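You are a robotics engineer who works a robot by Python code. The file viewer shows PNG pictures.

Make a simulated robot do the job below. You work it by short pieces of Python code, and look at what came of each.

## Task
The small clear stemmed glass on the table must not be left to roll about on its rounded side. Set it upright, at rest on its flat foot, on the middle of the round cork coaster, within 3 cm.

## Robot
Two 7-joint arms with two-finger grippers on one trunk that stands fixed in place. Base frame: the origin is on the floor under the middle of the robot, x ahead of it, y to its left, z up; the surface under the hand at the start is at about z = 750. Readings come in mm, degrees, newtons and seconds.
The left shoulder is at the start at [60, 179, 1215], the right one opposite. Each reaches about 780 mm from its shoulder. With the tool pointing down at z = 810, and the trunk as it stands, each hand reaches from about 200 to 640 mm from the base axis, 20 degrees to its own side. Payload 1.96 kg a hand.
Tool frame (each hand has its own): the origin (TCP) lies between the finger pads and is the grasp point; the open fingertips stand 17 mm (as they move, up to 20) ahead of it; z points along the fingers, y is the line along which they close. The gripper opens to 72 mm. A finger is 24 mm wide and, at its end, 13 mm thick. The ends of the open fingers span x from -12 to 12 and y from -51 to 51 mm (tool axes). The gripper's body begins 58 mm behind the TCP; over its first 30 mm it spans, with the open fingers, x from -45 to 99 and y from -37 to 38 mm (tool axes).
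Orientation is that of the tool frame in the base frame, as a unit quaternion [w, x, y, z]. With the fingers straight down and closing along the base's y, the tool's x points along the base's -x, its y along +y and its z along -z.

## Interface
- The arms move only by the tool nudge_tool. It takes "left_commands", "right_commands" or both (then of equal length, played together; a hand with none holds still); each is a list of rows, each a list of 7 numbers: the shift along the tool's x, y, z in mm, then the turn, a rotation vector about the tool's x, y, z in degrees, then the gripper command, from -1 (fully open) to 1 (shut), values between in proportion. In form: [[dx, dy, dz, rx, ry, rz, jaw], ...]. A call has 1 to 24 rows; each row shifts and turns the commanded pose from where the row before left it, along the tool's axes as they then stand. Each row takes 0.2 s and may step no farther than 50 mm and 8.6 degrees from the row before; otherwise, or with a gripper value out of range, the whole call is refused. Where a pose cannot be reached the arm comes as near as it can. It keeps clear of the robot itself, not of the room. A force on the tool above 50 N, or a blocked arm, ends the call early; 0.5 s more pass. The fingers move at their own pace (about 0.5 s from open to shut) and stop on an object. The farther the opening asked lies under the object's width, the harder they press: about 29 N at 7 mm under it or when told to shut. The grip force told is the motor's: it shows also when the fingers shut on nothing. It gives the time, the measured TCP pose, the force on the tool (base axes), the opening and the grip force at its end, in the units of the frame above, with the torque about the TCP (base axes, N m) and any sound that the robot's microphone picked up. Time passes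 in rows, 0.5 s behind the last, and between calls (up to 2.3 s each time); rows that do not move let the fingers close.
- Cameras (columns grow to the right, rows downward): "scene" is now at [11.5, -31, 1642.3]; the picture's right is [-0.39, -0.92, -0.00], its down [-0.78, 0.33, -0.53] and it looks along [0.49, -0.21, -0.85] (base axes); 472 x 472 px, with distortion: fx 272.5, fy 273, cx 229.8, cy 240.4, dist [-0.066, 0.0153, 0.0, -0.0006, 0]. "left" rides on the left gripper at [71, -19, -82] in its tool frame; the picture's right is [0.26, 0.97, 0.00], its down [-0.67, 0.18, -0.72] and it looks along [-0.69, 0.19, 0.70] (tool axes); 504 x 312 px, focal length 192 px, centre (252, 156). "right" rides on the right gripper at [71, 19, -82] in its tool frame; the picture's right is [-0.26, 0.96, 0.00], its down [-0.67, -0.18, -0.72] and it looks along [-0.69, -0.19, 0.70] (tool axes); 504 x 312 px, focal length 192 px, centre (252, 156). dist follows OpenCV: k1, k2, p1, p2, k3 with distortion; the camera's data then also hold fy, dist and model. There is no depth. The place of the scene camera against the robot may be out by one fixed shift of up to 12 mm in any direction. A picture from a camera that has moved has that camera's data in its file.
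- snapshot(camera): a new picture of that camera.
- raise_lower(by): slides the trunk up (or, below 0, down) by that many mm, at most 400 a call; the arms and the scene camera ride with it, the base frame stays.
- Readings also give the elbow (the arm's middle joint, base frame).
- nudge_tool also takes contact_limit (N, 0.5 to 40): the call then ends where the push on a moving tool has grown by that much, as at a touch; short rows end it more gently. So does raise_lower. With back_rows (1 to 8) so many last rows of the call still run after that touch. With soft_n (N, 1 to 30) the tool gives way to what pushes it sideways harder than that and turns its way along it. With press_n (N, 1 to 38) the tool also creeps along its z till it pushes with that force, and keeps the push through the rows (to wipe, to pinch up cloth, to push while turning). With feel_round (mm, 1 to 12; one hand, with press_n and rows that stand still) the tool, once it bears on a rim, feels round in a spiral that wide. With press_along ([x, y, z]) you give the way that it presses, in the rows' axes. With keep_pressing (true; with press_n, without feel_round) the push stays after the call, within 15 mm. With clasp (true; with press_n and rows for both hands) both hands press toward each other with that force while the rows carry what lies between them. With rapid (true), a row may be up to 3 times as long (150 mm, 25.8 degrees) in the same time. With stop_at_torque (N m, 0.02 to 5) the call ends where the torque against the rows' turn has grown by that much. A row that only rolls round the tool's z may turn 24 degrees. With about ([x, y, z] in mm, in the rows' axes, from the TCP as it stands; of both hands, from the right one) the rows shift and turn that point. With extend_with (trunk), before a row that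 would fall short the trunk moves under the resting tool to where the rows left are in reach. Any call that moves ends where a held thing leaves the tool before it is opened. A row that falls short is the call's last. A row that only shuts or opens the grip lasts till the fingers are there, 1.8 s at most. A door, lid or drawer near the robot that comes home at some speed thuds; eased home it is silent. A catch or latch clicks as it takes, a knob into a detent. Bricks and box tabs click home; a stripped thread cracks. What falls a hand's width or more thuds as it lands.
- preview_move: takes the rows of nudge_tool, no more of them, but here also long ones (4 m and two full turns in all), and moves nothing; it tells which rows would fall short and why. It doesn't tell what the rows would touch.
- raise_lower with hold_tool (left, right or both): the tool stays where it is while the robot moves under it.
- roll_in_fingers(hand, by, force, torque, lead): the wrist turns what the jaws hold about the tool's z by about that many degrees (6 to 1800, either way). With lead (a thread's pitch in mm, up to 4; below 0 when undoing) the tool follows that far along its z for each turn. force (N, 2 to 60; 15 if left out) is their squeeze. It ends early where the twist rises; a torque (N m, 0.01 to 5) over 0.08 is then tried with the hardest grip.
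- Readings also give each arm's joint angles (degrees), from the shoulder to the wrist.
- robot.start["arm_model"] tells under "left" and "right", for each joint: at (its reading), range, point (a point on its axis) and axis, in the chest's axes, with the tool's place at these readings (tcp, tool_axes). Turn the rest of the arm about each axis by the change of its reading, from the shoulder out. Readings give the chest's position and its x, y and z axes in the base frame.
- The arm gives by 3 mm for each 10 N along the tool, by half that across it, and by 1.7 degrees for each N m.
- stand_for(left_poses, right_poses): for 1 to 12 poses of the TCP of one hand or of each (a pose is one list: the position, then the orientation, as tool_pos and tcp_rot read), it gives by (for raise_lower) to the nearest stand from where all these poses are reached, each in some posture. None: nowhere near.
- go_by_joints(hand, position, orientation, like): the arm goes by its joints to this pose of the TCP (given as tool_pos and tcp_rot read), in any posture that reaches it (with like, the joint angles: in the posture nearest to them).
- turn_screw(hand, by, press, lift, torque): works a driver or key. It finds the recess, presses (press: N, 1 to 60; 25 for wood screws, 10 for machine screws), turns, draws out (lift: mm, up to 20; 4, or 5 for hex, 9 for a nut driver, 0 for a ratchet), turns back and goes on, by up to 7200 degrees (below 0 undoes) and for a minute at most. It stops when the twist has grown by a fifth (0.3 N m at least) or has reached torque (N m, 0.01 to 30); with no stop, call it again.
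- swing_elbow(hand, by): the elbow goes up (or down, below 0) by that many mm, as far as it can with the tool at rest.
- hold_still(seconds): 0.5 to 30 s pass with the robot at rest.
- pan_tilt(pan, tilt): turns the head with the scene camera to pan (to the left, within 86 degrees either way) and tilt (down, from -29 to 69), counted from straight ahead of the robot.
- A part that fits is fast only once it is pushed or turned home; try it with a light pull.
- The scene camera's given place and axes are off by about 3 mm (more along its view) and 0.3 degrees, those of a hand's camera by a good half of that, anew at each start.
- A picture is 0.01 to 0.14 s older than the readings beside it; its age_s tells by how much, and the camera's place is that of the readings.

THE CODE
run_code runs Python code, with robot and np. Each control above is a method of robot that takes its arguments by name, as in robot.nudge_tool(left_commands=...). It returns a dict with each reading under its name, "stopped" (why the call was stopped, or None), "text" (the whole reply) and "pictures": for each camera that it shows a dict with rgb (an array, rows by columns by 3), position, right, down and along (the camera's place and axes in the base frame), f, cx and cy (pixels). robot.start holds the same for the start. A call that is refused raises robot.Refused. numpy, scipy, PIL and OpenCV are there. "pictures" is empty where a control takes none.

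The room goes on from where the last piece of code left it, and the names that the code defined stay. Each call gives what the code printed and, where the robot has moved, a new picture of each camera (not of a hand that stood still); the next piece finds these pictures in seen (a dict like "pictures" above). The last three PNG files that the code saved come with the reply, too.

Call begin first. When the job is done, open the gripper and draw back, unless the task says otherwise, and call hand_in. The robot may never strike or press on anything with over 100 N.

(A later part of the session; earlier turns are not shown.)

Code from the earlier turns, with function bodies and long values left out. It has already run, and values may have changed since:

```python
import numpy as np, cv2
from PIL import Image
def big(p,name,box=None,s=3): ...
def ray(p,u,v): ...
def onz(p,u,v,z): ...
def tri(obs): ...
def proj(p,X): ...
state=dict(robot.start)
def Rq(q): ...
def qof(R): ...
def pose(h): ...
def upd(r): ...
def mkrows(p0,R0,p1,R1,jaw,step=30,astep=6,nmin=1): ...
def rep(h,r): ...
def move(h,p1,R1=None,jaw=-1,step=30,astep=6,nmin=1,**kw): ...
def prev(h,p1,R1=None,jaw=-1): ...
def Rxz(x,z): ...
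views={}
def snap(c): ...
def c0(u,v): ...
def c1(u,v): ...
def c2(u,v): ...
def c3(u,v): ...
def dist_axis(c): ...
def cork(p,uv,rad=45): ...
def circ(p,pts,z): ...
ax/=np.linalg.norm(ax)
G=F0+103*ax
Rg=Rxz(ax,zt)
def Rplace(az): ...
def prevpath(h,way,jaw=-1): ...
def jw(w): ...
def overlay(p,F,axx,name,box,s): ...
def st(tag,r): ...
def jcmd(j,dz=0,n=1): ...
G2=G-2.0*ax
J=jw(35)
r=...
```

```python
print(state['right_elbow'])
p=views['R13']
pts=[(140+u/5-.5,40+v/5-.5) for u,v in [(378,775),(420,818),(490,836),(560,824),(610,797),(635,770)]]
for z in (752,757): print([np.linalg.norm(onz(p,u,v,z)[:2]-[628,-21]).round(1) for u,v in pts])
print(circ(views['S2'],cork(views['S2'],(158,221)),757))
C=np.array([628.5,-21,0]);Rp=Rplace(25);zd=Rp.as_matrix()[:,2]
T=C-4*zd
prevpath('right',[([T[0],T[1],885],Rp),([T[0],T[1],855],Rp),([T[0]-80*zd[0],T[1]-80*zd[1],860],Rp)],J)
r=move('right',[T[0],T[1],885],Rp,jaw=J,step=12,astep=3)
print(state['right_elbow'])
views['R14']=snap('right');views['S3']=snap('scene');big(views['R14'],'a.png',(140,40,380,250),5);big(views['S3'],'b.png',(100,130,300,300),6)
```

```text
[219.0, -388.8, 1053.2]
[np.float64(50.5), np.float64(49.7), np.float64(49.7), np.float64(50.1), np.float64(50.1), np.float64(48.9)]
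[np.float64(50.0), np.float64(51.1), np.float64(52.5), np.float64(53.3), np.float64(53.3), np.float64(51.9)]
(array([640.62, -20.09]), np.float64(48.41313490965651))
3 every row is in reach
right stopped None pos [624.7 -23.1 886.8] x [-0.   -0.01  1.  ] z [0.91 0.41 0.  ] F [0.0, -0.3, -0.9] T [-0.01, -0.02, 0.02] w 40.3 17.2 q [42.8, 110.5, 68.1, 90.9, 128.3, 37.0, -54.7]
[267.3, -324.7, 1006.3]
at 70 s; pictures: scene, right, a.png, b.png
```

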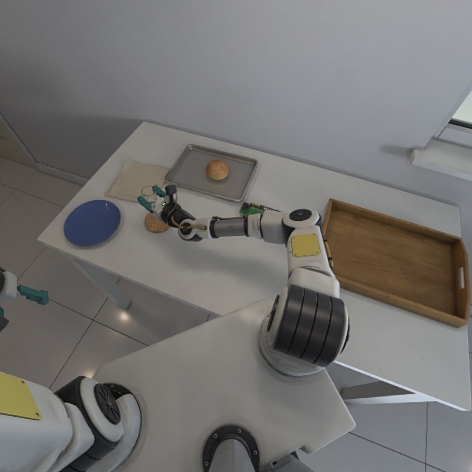

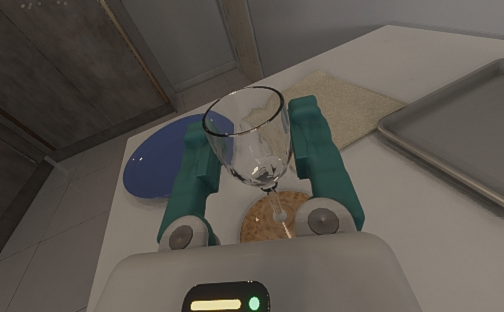

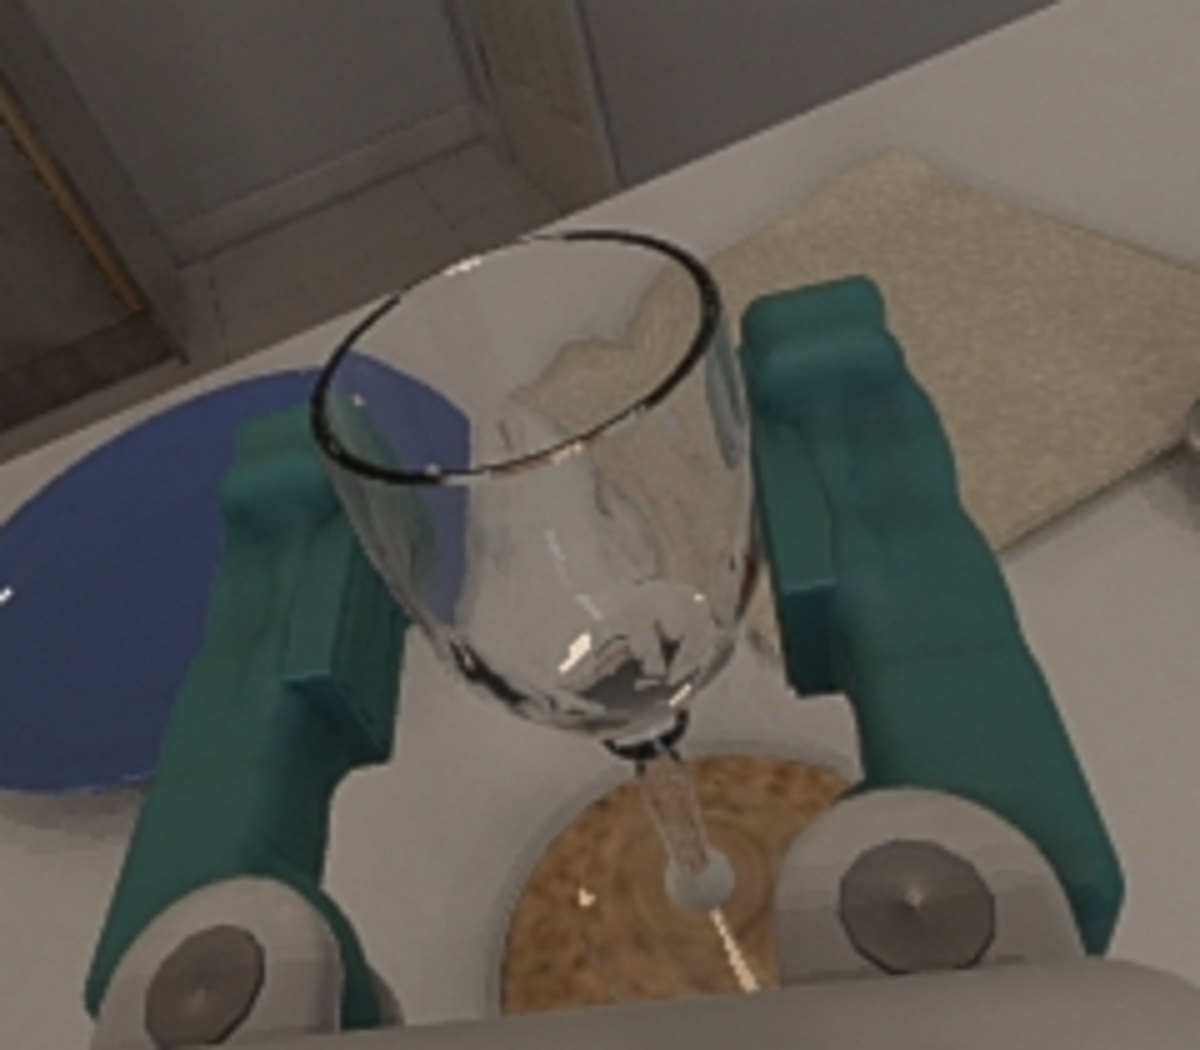

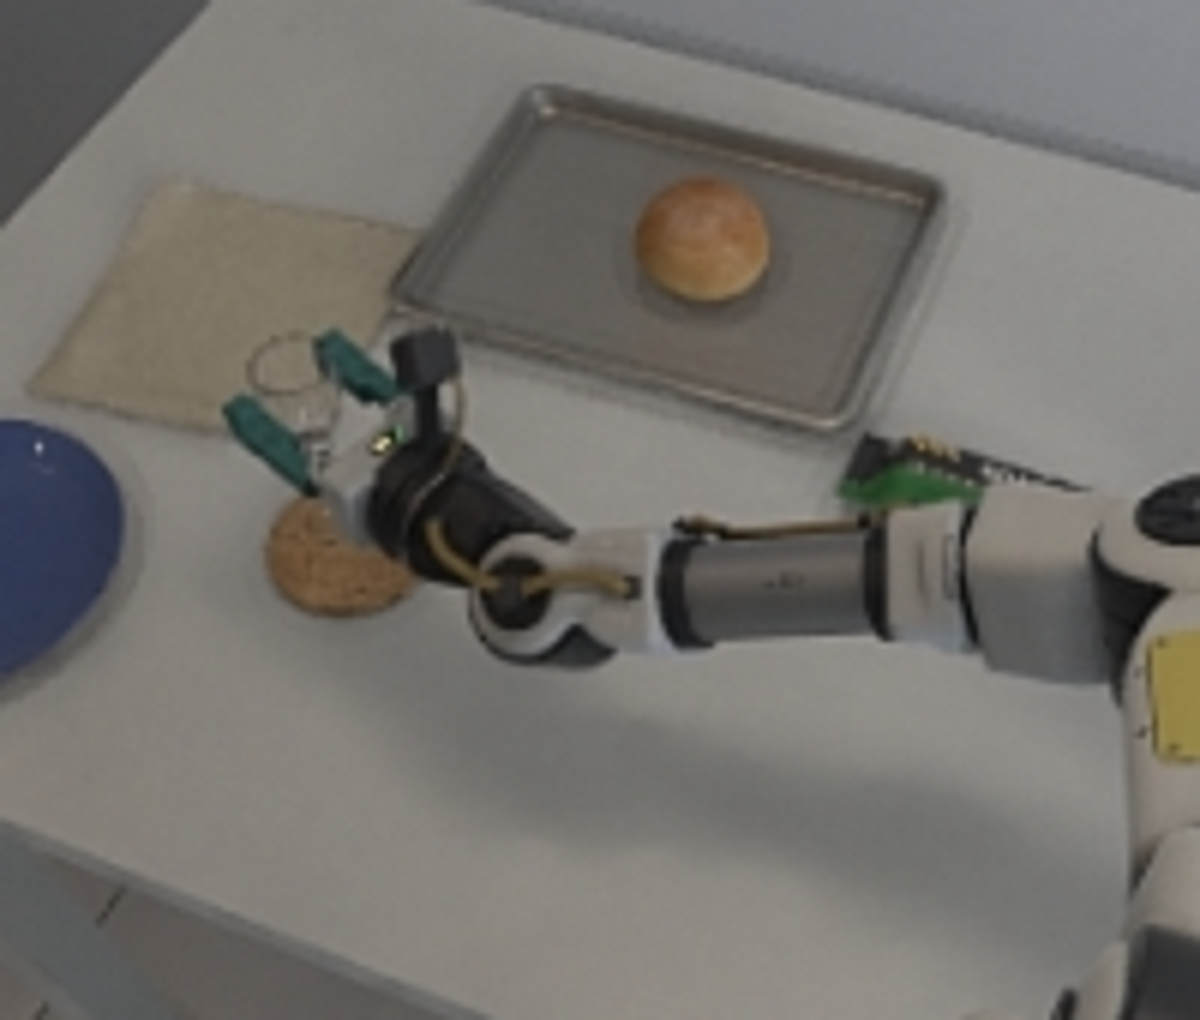

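```python
d=np.array([0.6,-0.8,0]);up=np.array([0,0,1.])
RL=Rxz(-d-up,d-up)
prevpath('left',[([515,130,920],RL)])
```

```text
5 every row is in reach
at 70 s; pictures: scene
```

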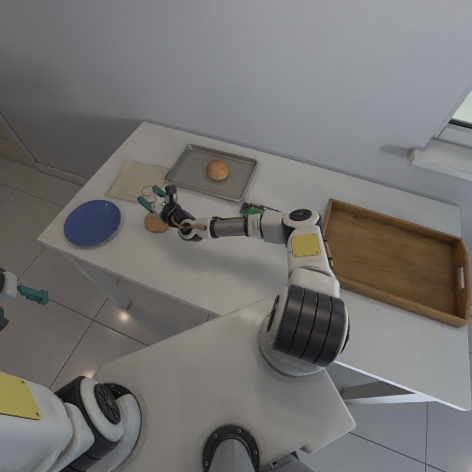

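```python
r=upd(robot.hold_still(seconds=1));print(r['right_mean force'])
r=upd(robot.nudge_tool(right_commands=[[-3,0,0,0,0,0,J]]*6,contact_limit=3));rep('right',r)
if not r['stopped']:
    r=upd(robot.nudge_tool(right_commands=[[-1,0,0,0,0,0,J]]*18,contact_limit=2.5));rep('right',r)
print(r['text'])
r=upd(robot.hold_still(seconds=1));print(r['right_mean force']);rep('right',r)
views['R15']=snap('right');big(views['R15'],'a.png',(140,40,380,250),5)
```

```text
[-0.05, -0.05, -0.53]
right stopped None pos [626.2 -21.2 868.8] x [ 0. -0.  1.] z [0.91 0.42 0.  ] F [0.1, -0.6, -1.6] T [0.02, -0.01, -0.01] w 40.3 17.4 q [42.1, 113.6, 68.2, 87.3, 123.0, 35.7, -51.6]
right stopped stopped in row 16 (right hand): the force on the tool changed by as much as was asked; the commanded pose now lies on the row's line, as far along as the tool got pos [625.3 -21.9 855.4] x [-0. -0.  1.] z [0.91 0.42 0.  ] F [-0.3, 0.4, 1.7] T [0.0, -0.03, -0.01] w 40.3 16.7 q [41.2, 115.0, 67.6, 84.9, 120.1, 36.1, -49.2]
t: 76.0
left_tool_pos: [331.5, 299.3, 1017.2]
left_tcp_rot: [-0.001, 0.0, 1.0, 0.0]
left_contact_force: [0.5, 0.2, 0.8]
left_torque: [-0.01, -0.01, 0.0]
left_gripper_width: 71.9
left_gripper_force: 0.0
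left_joint angles: [13.6, 0.3, -10.3, 130.4, 0.0, 49.3, -23.9]
left_elbow: [94.8, 193.2, 1385.0]
right_tool_pos: [625.3, -21.9, 855.4]
right_tcp_rot: [-0.154, 0.69, 0.152, 0.691]
right_contact_force: [-0.3, 0.4, 1.7]
right_torque: [0.0, -0.03, -0.01]
right_gripper_width: 40.3
right_gripper_force: 16.7
right_joint angles: [41.2, 115.0, 67.6, 84.9, 120.1, 36.1, -49.2]
right_elbow: [259.1, -310.5, 987.2]
right joints allow a turn about the tool's z of: [40.0, -140.0]
trunk travel left (down, up): [-660.0, 330.0]
chest position: [1.9, 0.6, 1115.3]
chest axes: [[1.0, 0.0, -0.0016], [0.0, 1.0, -0.0001], [0.0016, 0.0001, 1.0]]
head pan, tilt: [-23.2, 57.9]
stopped in row 16 (right hand): the force on the tool changed by as much as was asked; the commanded pose now lies on the row's line, as far along as the tool got
[0.21, 0.22, 0.39]
right stopped None pos [624.9 -22.2 855.3] x [-0.   -0.01  1.  ] z [0.91 0.42 0.  ] F [1.5, -0.1, 0.3] T [0.04, -0.04, 0.0] w 40.3 17.3 q [41.3, 115.1, 67.5, 85.1, 119.9, 36.1, -49.0]
at 77 s; pictures: scene, right, a.png
```

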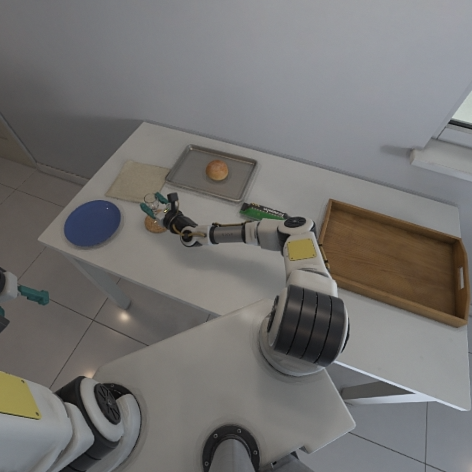

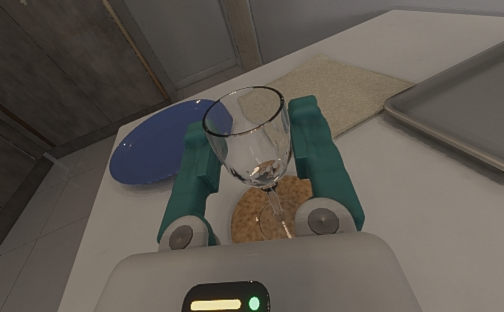

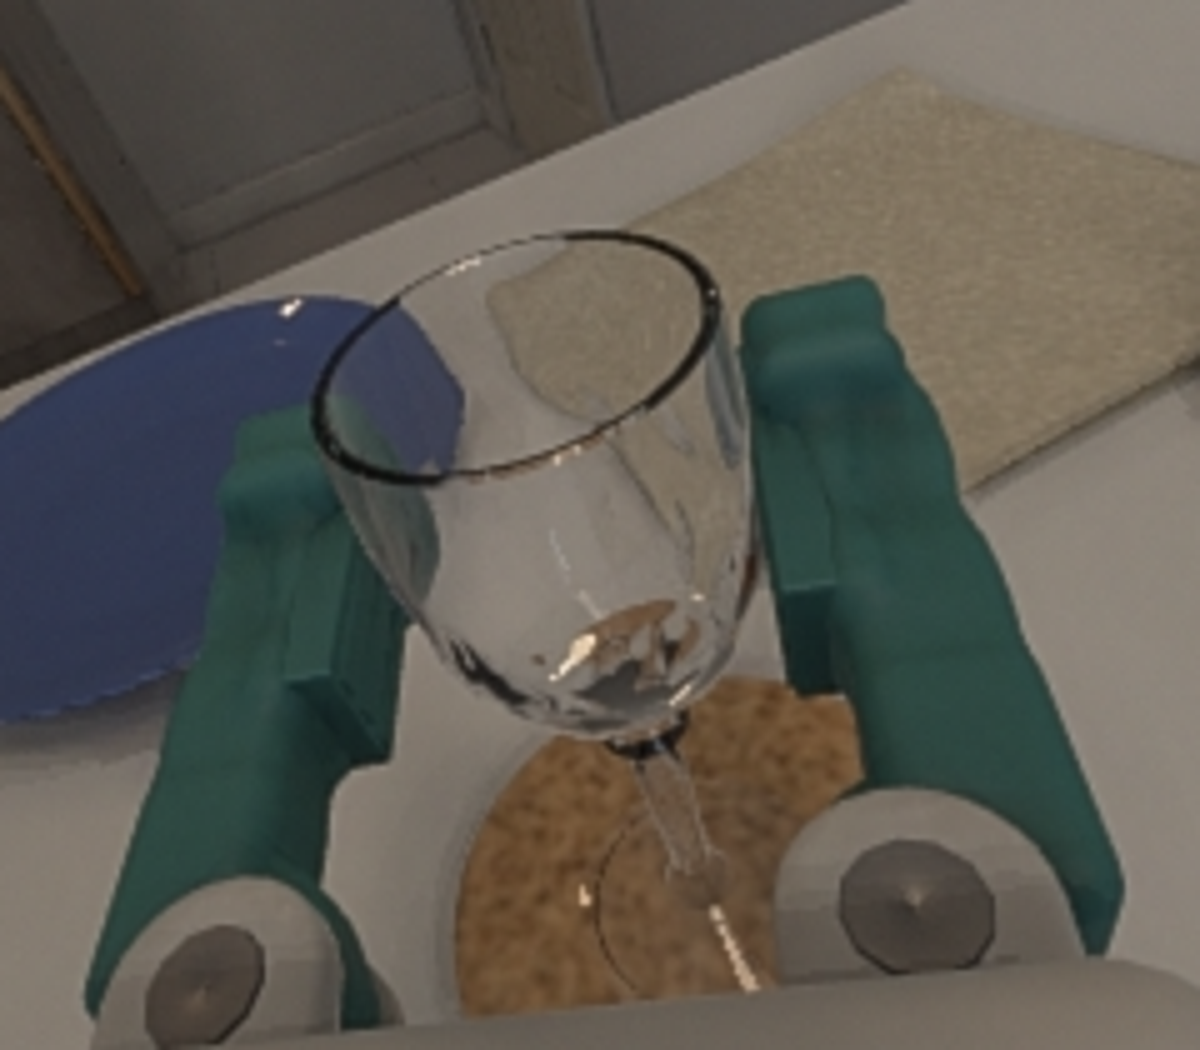

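```python
r=move('left',[515,130,920],RL,step=20,astep=4)
rep('right',r)
views['L3']=snap('left');big(views['L3'],'a.png',None,3)
```

```text
left stopped None pos [515.4 129.6 922.8] x [-0.42  0.57 -0.71] z [ 0.42 -0.57 -0.71] F [0.4, 0.6, -0.5] T [0.0, -0.03, 0.0] w 71.9 0.1 q [30.7, 40.2, 25.0, 112.6, 69.3, 26.7, -129.7]
right stopped None pos [625.4 -22.4 854.9] x [-0.   -0.01  1.  ] z [0.91 0.42 0.  ] F [-0.8, -1.0, 0.5] T [0.0, 0.04, -0.02] w 40.3 17.0 q [41.4, 115.0, 67.4, 85.3, 120.0, 36.2, -49.2]
at 81 s; pictures: scene, right, left, a.png
```

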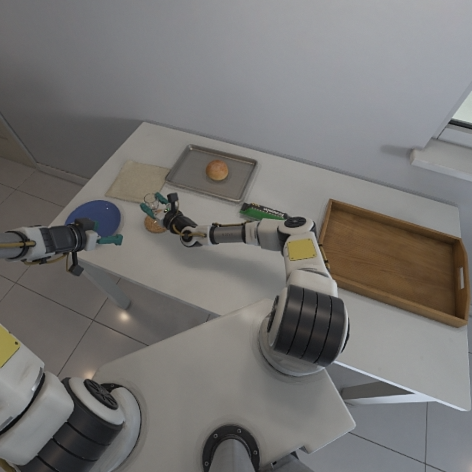

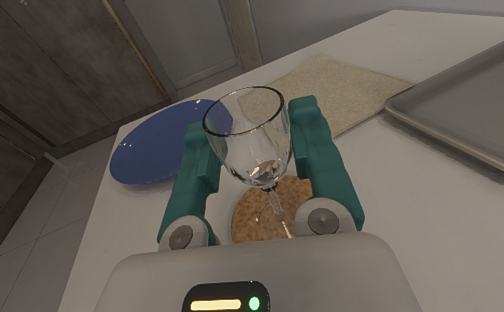

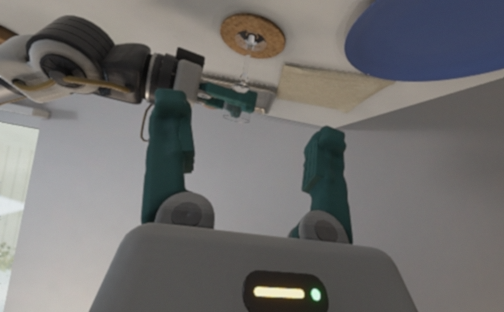

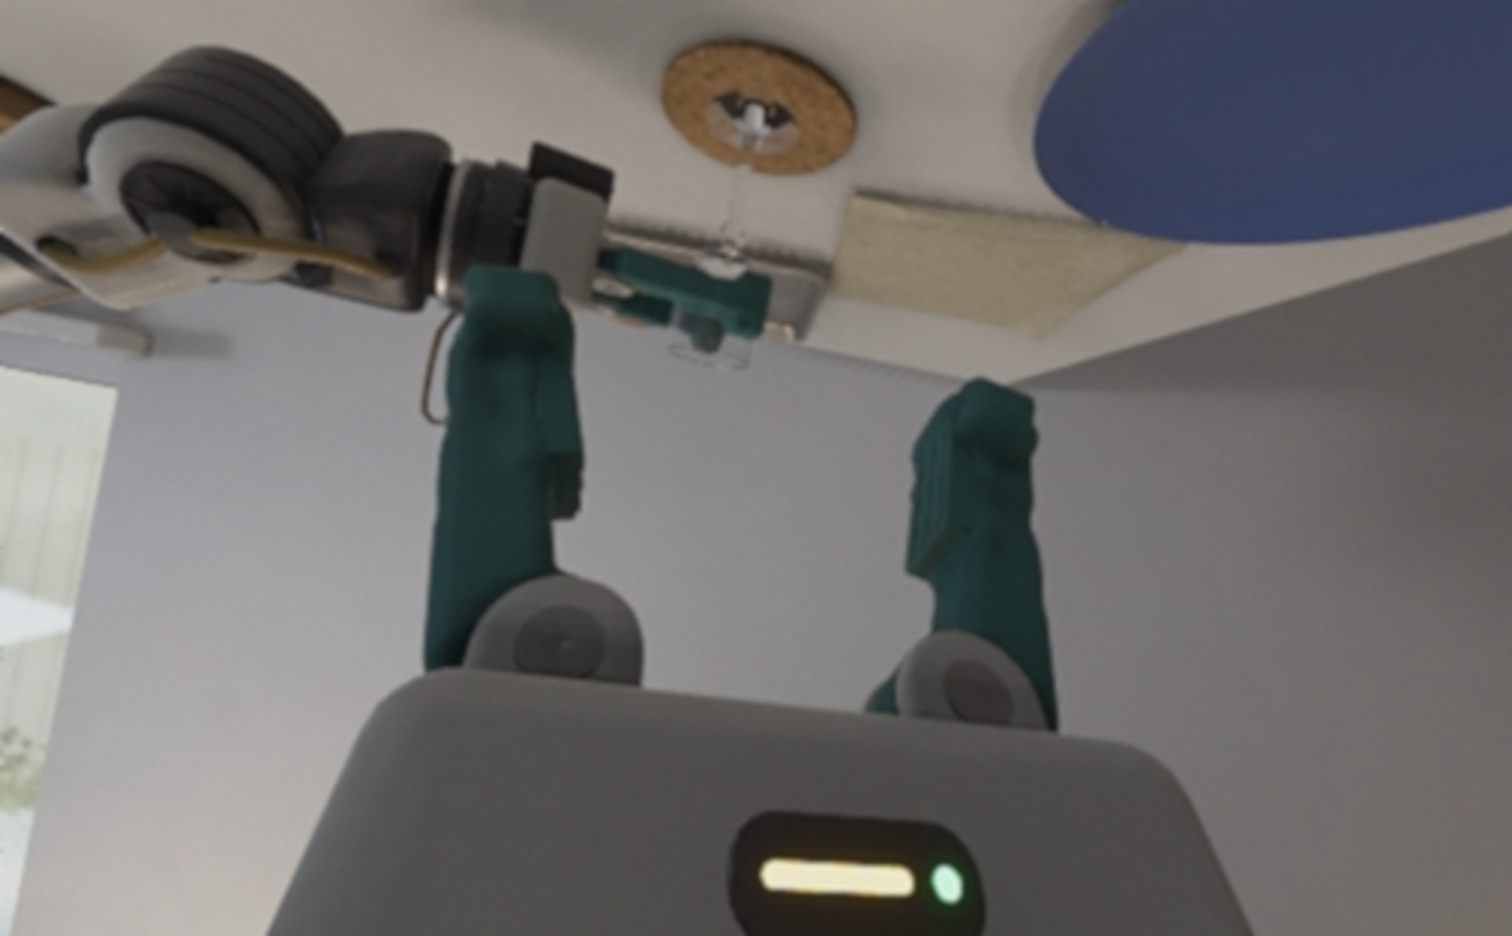

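```python
p=views['L3']
print('foot',onz(p,753/3-.5,118/3-.5,756),'rim',onz(p,709/3-.5,356/3-.5,879))
jcmd(jw(48));jcmd(-1)
r=upd(robot.hold_still(seconds=1));print(r['right_mean force']);rep('right',r)
print(robot.preview_move(right_commands=[[1,0,-10,0,0,0,-1]]*8+[[15,0,-2,0,0,0,-1]]*5)['text'])
views['R16']=snap('right');big(views['R16'],'a.png',(140,40,380,250),5)
```

```text
foot [625.89 -19.29 756.  ] rim [623.33 -15.72 879.  ]
(48.0, 0, 1) 82.0 47.9 0.1
(72, 0, 1) 82.8 71.6 0.0
[-0.33, -0.01, 0.18]
right stopped None pos [623.9 -21.7 854.5] x [ 0. -0.  1.] z [ 0.91  0.42 -0.  ] F [-0.2, 0.6, -0.7] T [0.01, -0.02, -0.05] w 71.6 0.0 q [41.4, 115.0, 67.4, 85.4, 120.3, 36.2, -49.5]
every row is in reach
at 84 s; pictures: scene, right, a.png
```

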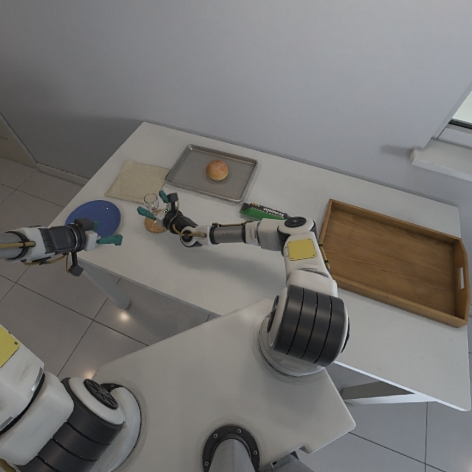

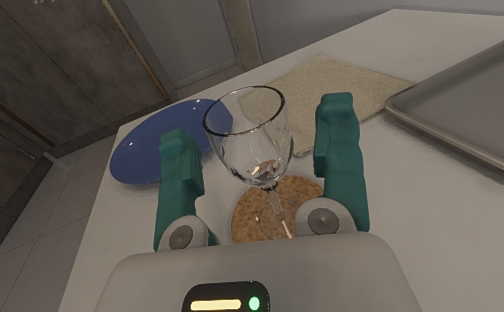

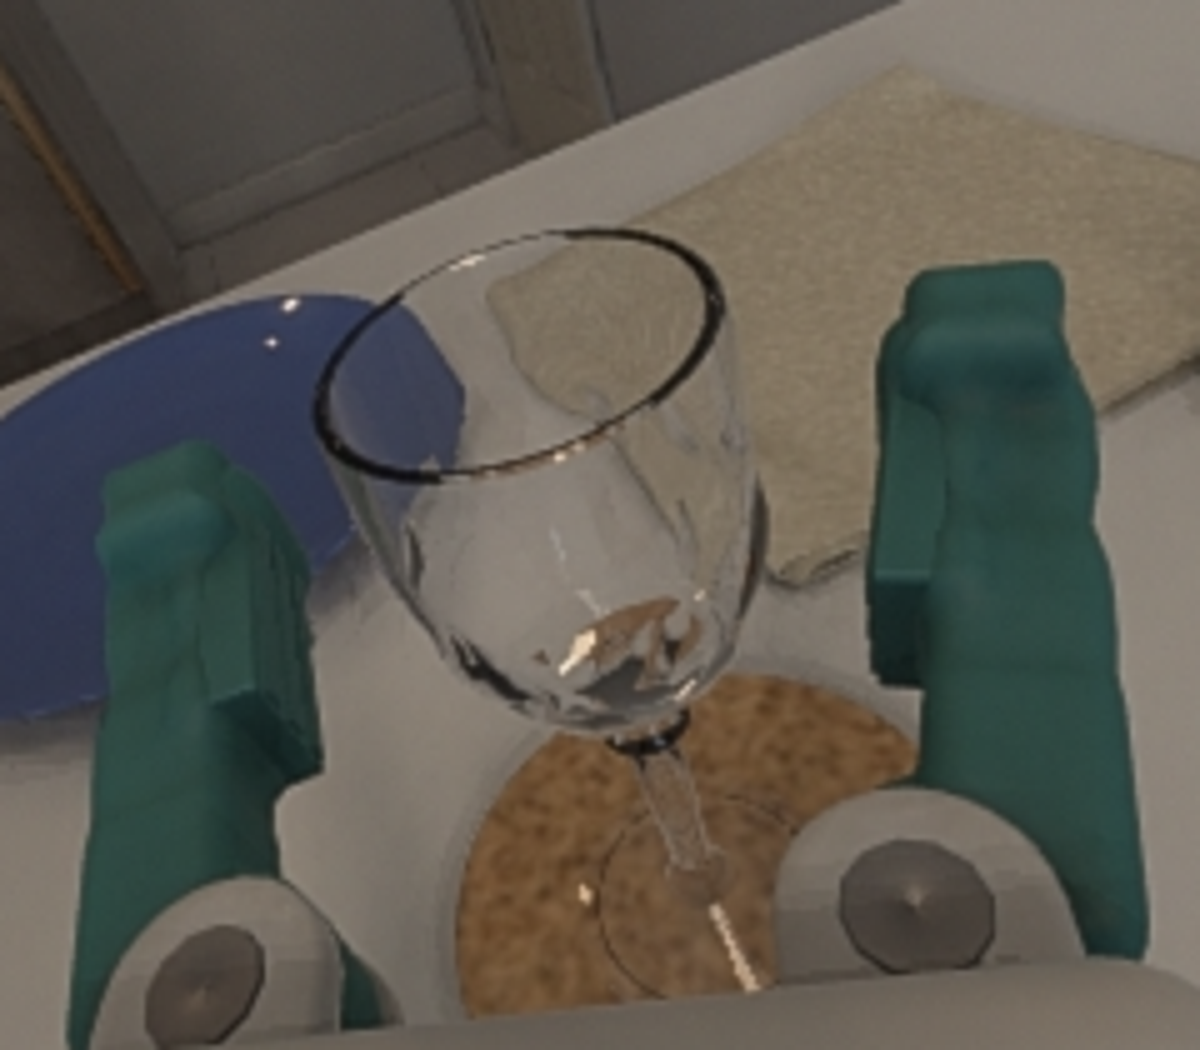

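```python
r=upd(robot.nudge_tool(right_commands=[[1,0,-5,0,0,0,-1]]*4+[[1,0,-10,0,0,0,-1]]*7));rep('right',r)
views['R17']=snap('right')
r=upd(robot.nudge_tool(right_commands=[[15,0,-3,0,0,0,-1]]*6));rep('right',r)
r=upd(robot.hold_still(seconds=2))
views['R18']=snap('right');views['L4']=snap('left')
big(views['R17'],'a.png',(150,50,370,250),5)
im=Image.fromarray(views['L4']['rgb']).crop((190,0,320,140)).resize((130*8,140*8),Image.BICUBIC);im.save('b.png')
overlay(views['R17'],np.array([628.5,-21,755.]),np.array([0,0,1.]),'c.png',(150,50,370,250),5)
```

```text
right stopped None pos [543.1 -60.1 865.2] x [ 0. -0.  1.] z [ 0.91  0.42 -0.  ] F [-0.5, 0.3, 0.3] T [-0.01, -0.01, 0.01] w 71.6 0.0 q [58.9, 110.5, 56.7, 107.9, 120.8, 42.3, -55.2]
right stopped None pos [526.2 -69.6 958.2] x [ 0. -0.  1.] z [ 0.91  0.42 -0.  ] F [0.5, 0.5, 0.3] T [-0.02, -0.01, 0.02] w 71.6 0.1 q [64.4, 98.2, 63.3, 124.7, 139.0, 43.3, -65.4]
at 90 s; pictures: scene, right, a.png, b.png, c.png
```

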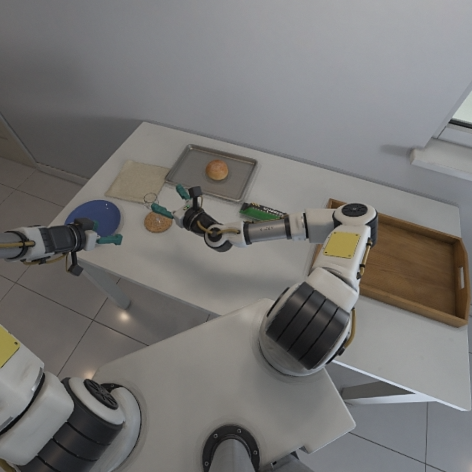

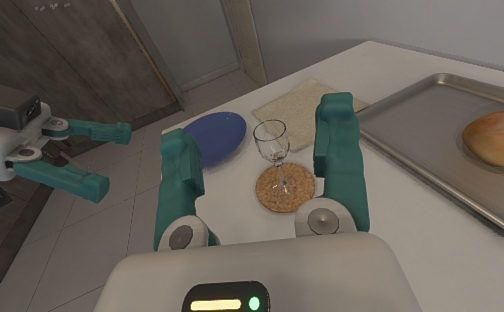

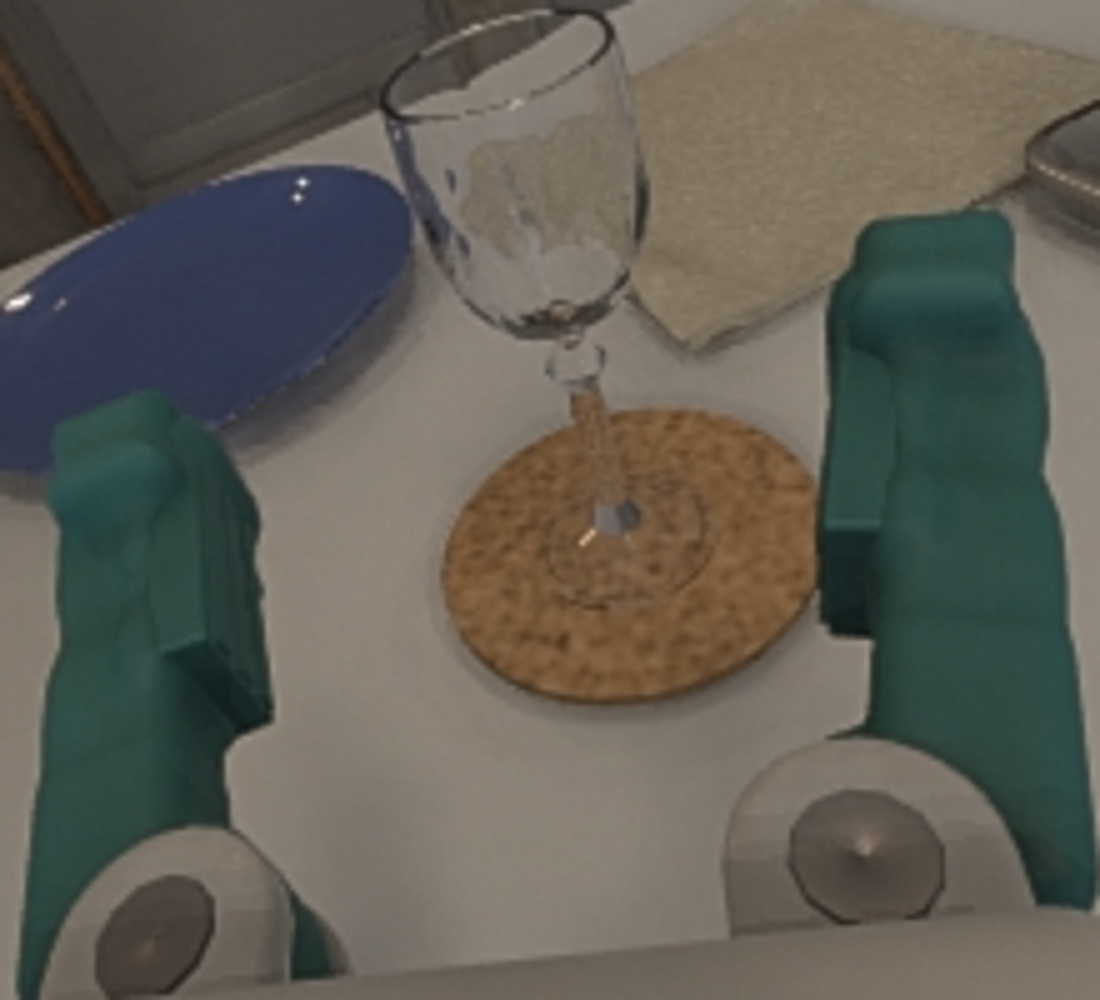

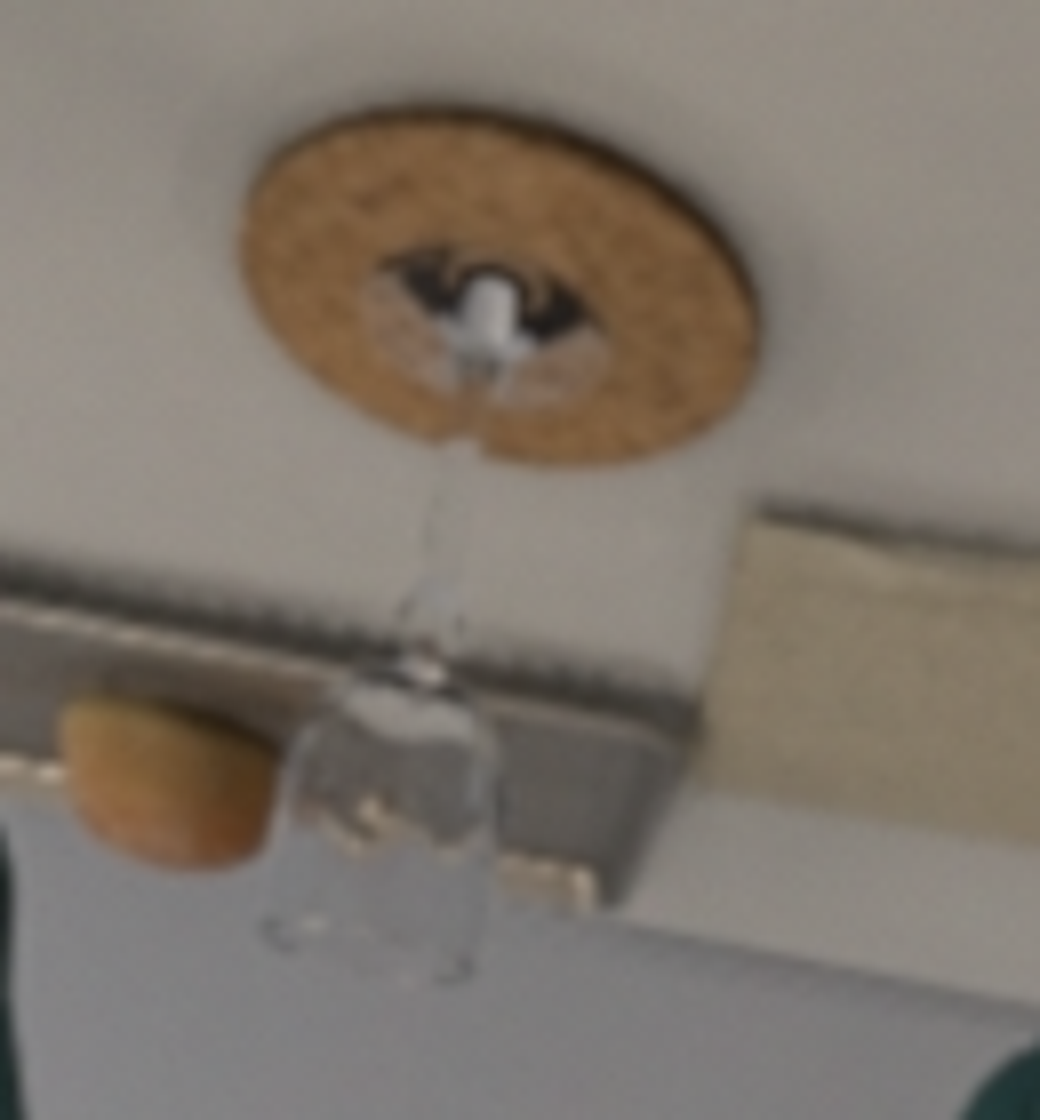

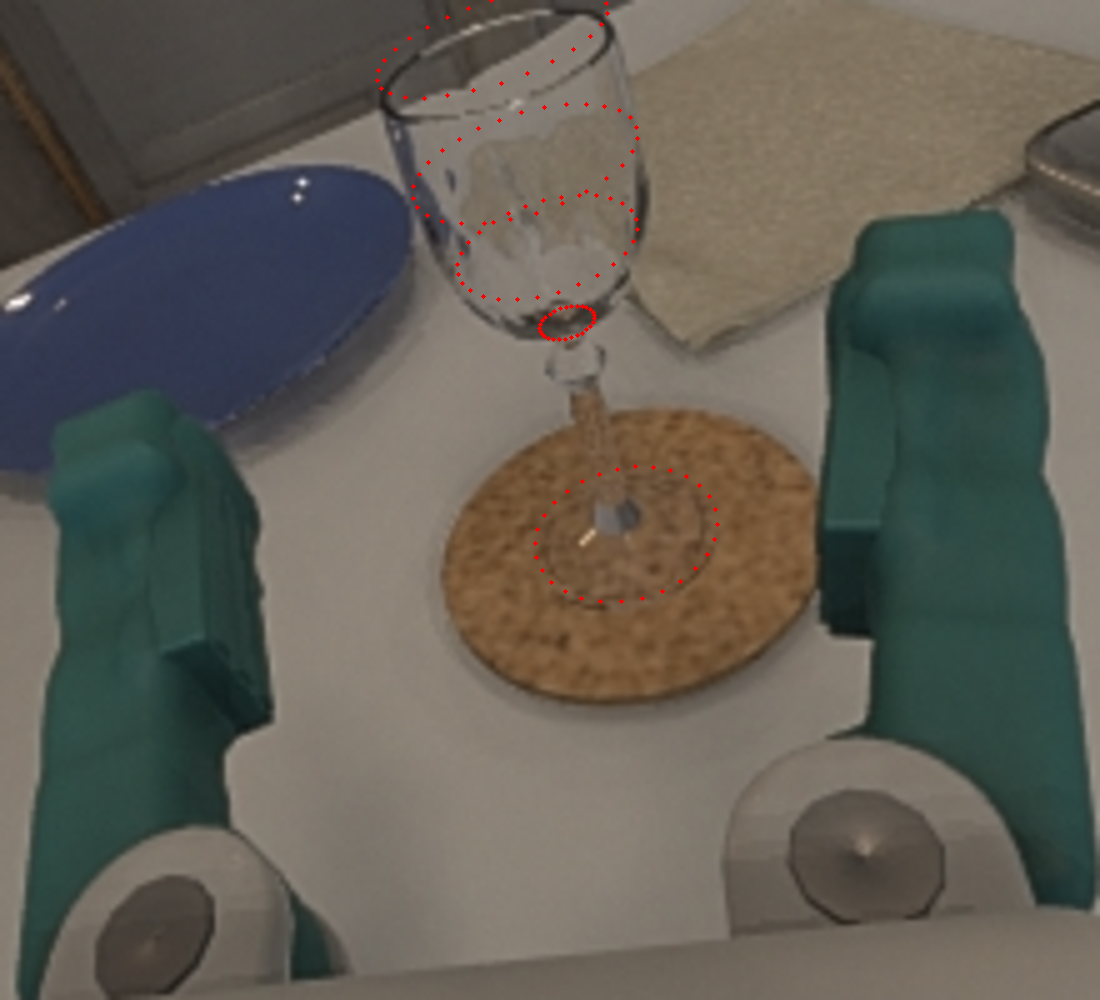

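```python
p=views['R17']
f=lambda pts:[(150+u/5-.5,50+v/5-.5) for u,v in pts]
cc=circ(p,f([(443,580),(470,500),(540,440),(680,408),(780,440),(790,625),(700,682),(600,697),(500,668)]),755)
ff=circ(p,f([(546,555),(565,595),(610,608),(680,583),(708,530),(690,483),(640,472)]),756)
print(cc,ff,np.linalg.norm(cc[0]-ff[0]))
r=move('left',[440,230,1000],None,step=25)
r=move('right',[490,-130,1000],None,step=20)
r=upd(robot.hold_still(seconds=2))
big(snap('scene'),'a.png',(40,110,330,300),5)
```

```text
(array([627.31, -22.41]), np.float64(50.24149604971995)) (array([626.11, -22.39]), np.float64(22.82611714457075)) 1.204287408687754
left stopped None pos [440.5 230.6 996.9] x [-0.42  0.57 -0.71] z [ 0.42 -0.57 -0.71] F [0.3, 0.4, 0.0] T [-0.01, -0.01, -0.04] w 71.9 0.1 q [44.7, 19.6, 18.0, 123.7, 58.4, 46.9, -126.4]
right stopped None pos [ 489.8 -129.  1001.2] x [ 0. -0.  1.] z [ 0.91  0.42 -0.  ] F [-0.1, 0.5, 0.1] T [-0.03, 0.0, 0.01] w 71.6 0.0 q [81.4, 89.5, 65.8, 136.4, 138.0, 36.1, -60.5]
at 95 s; pictures: scene, right, left, a.png
```

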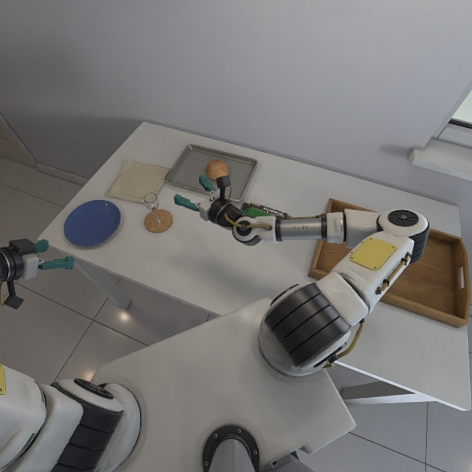

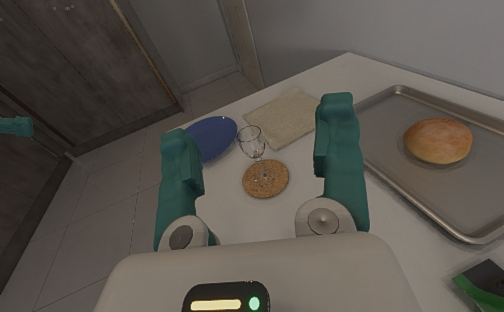

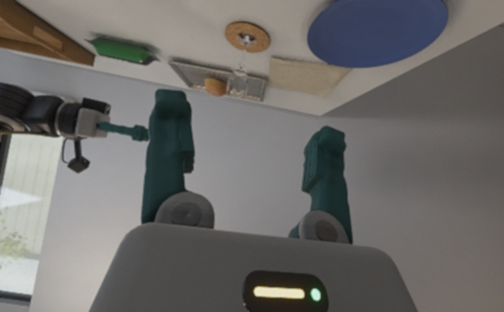

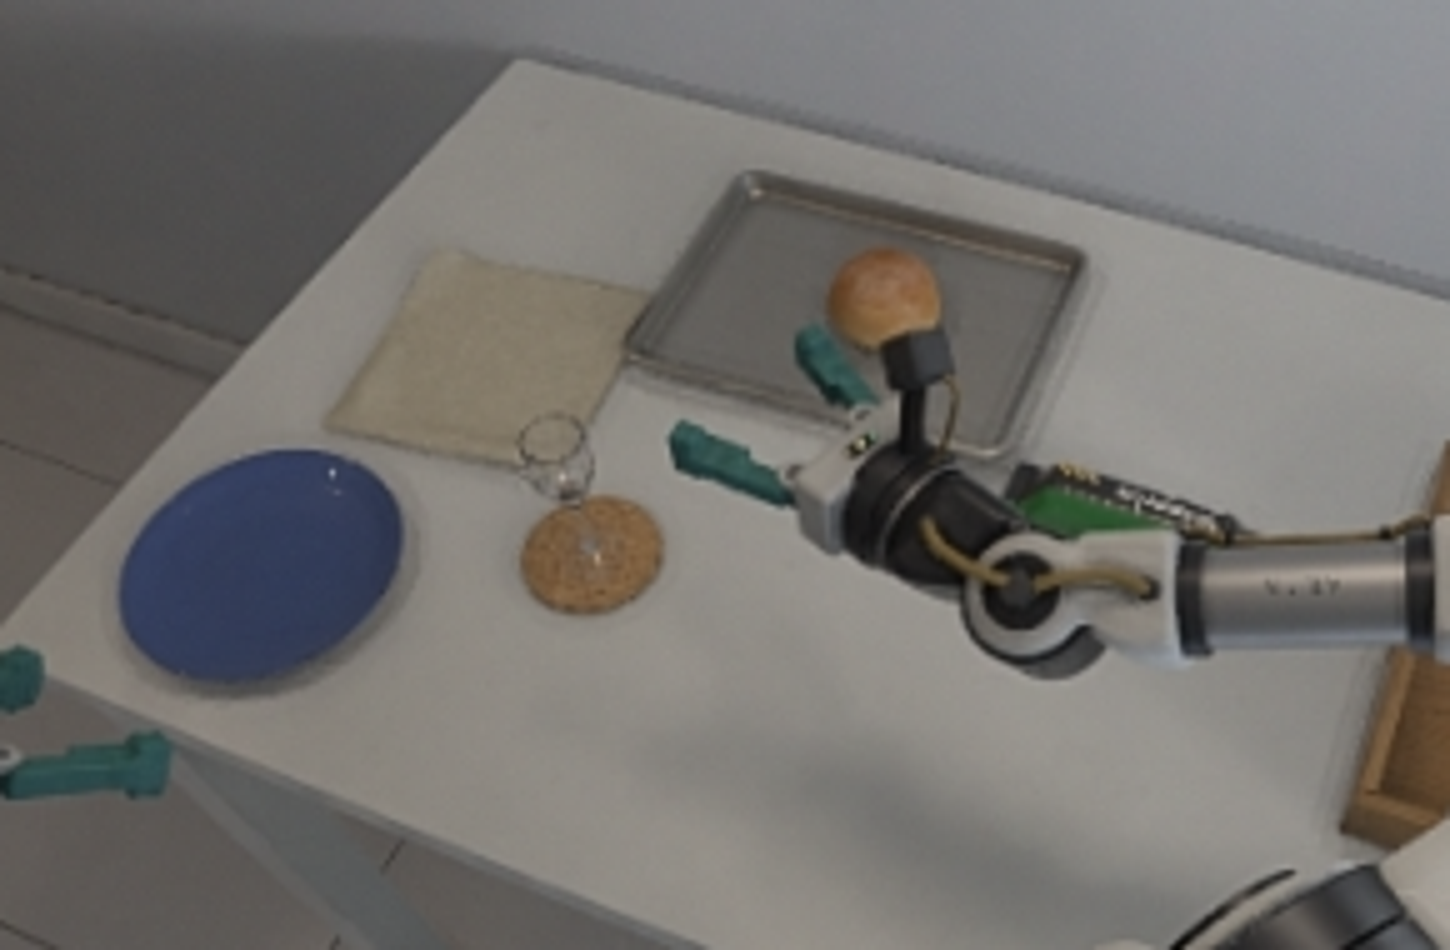

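Request:
hand_in()

```text
Handed in.
```

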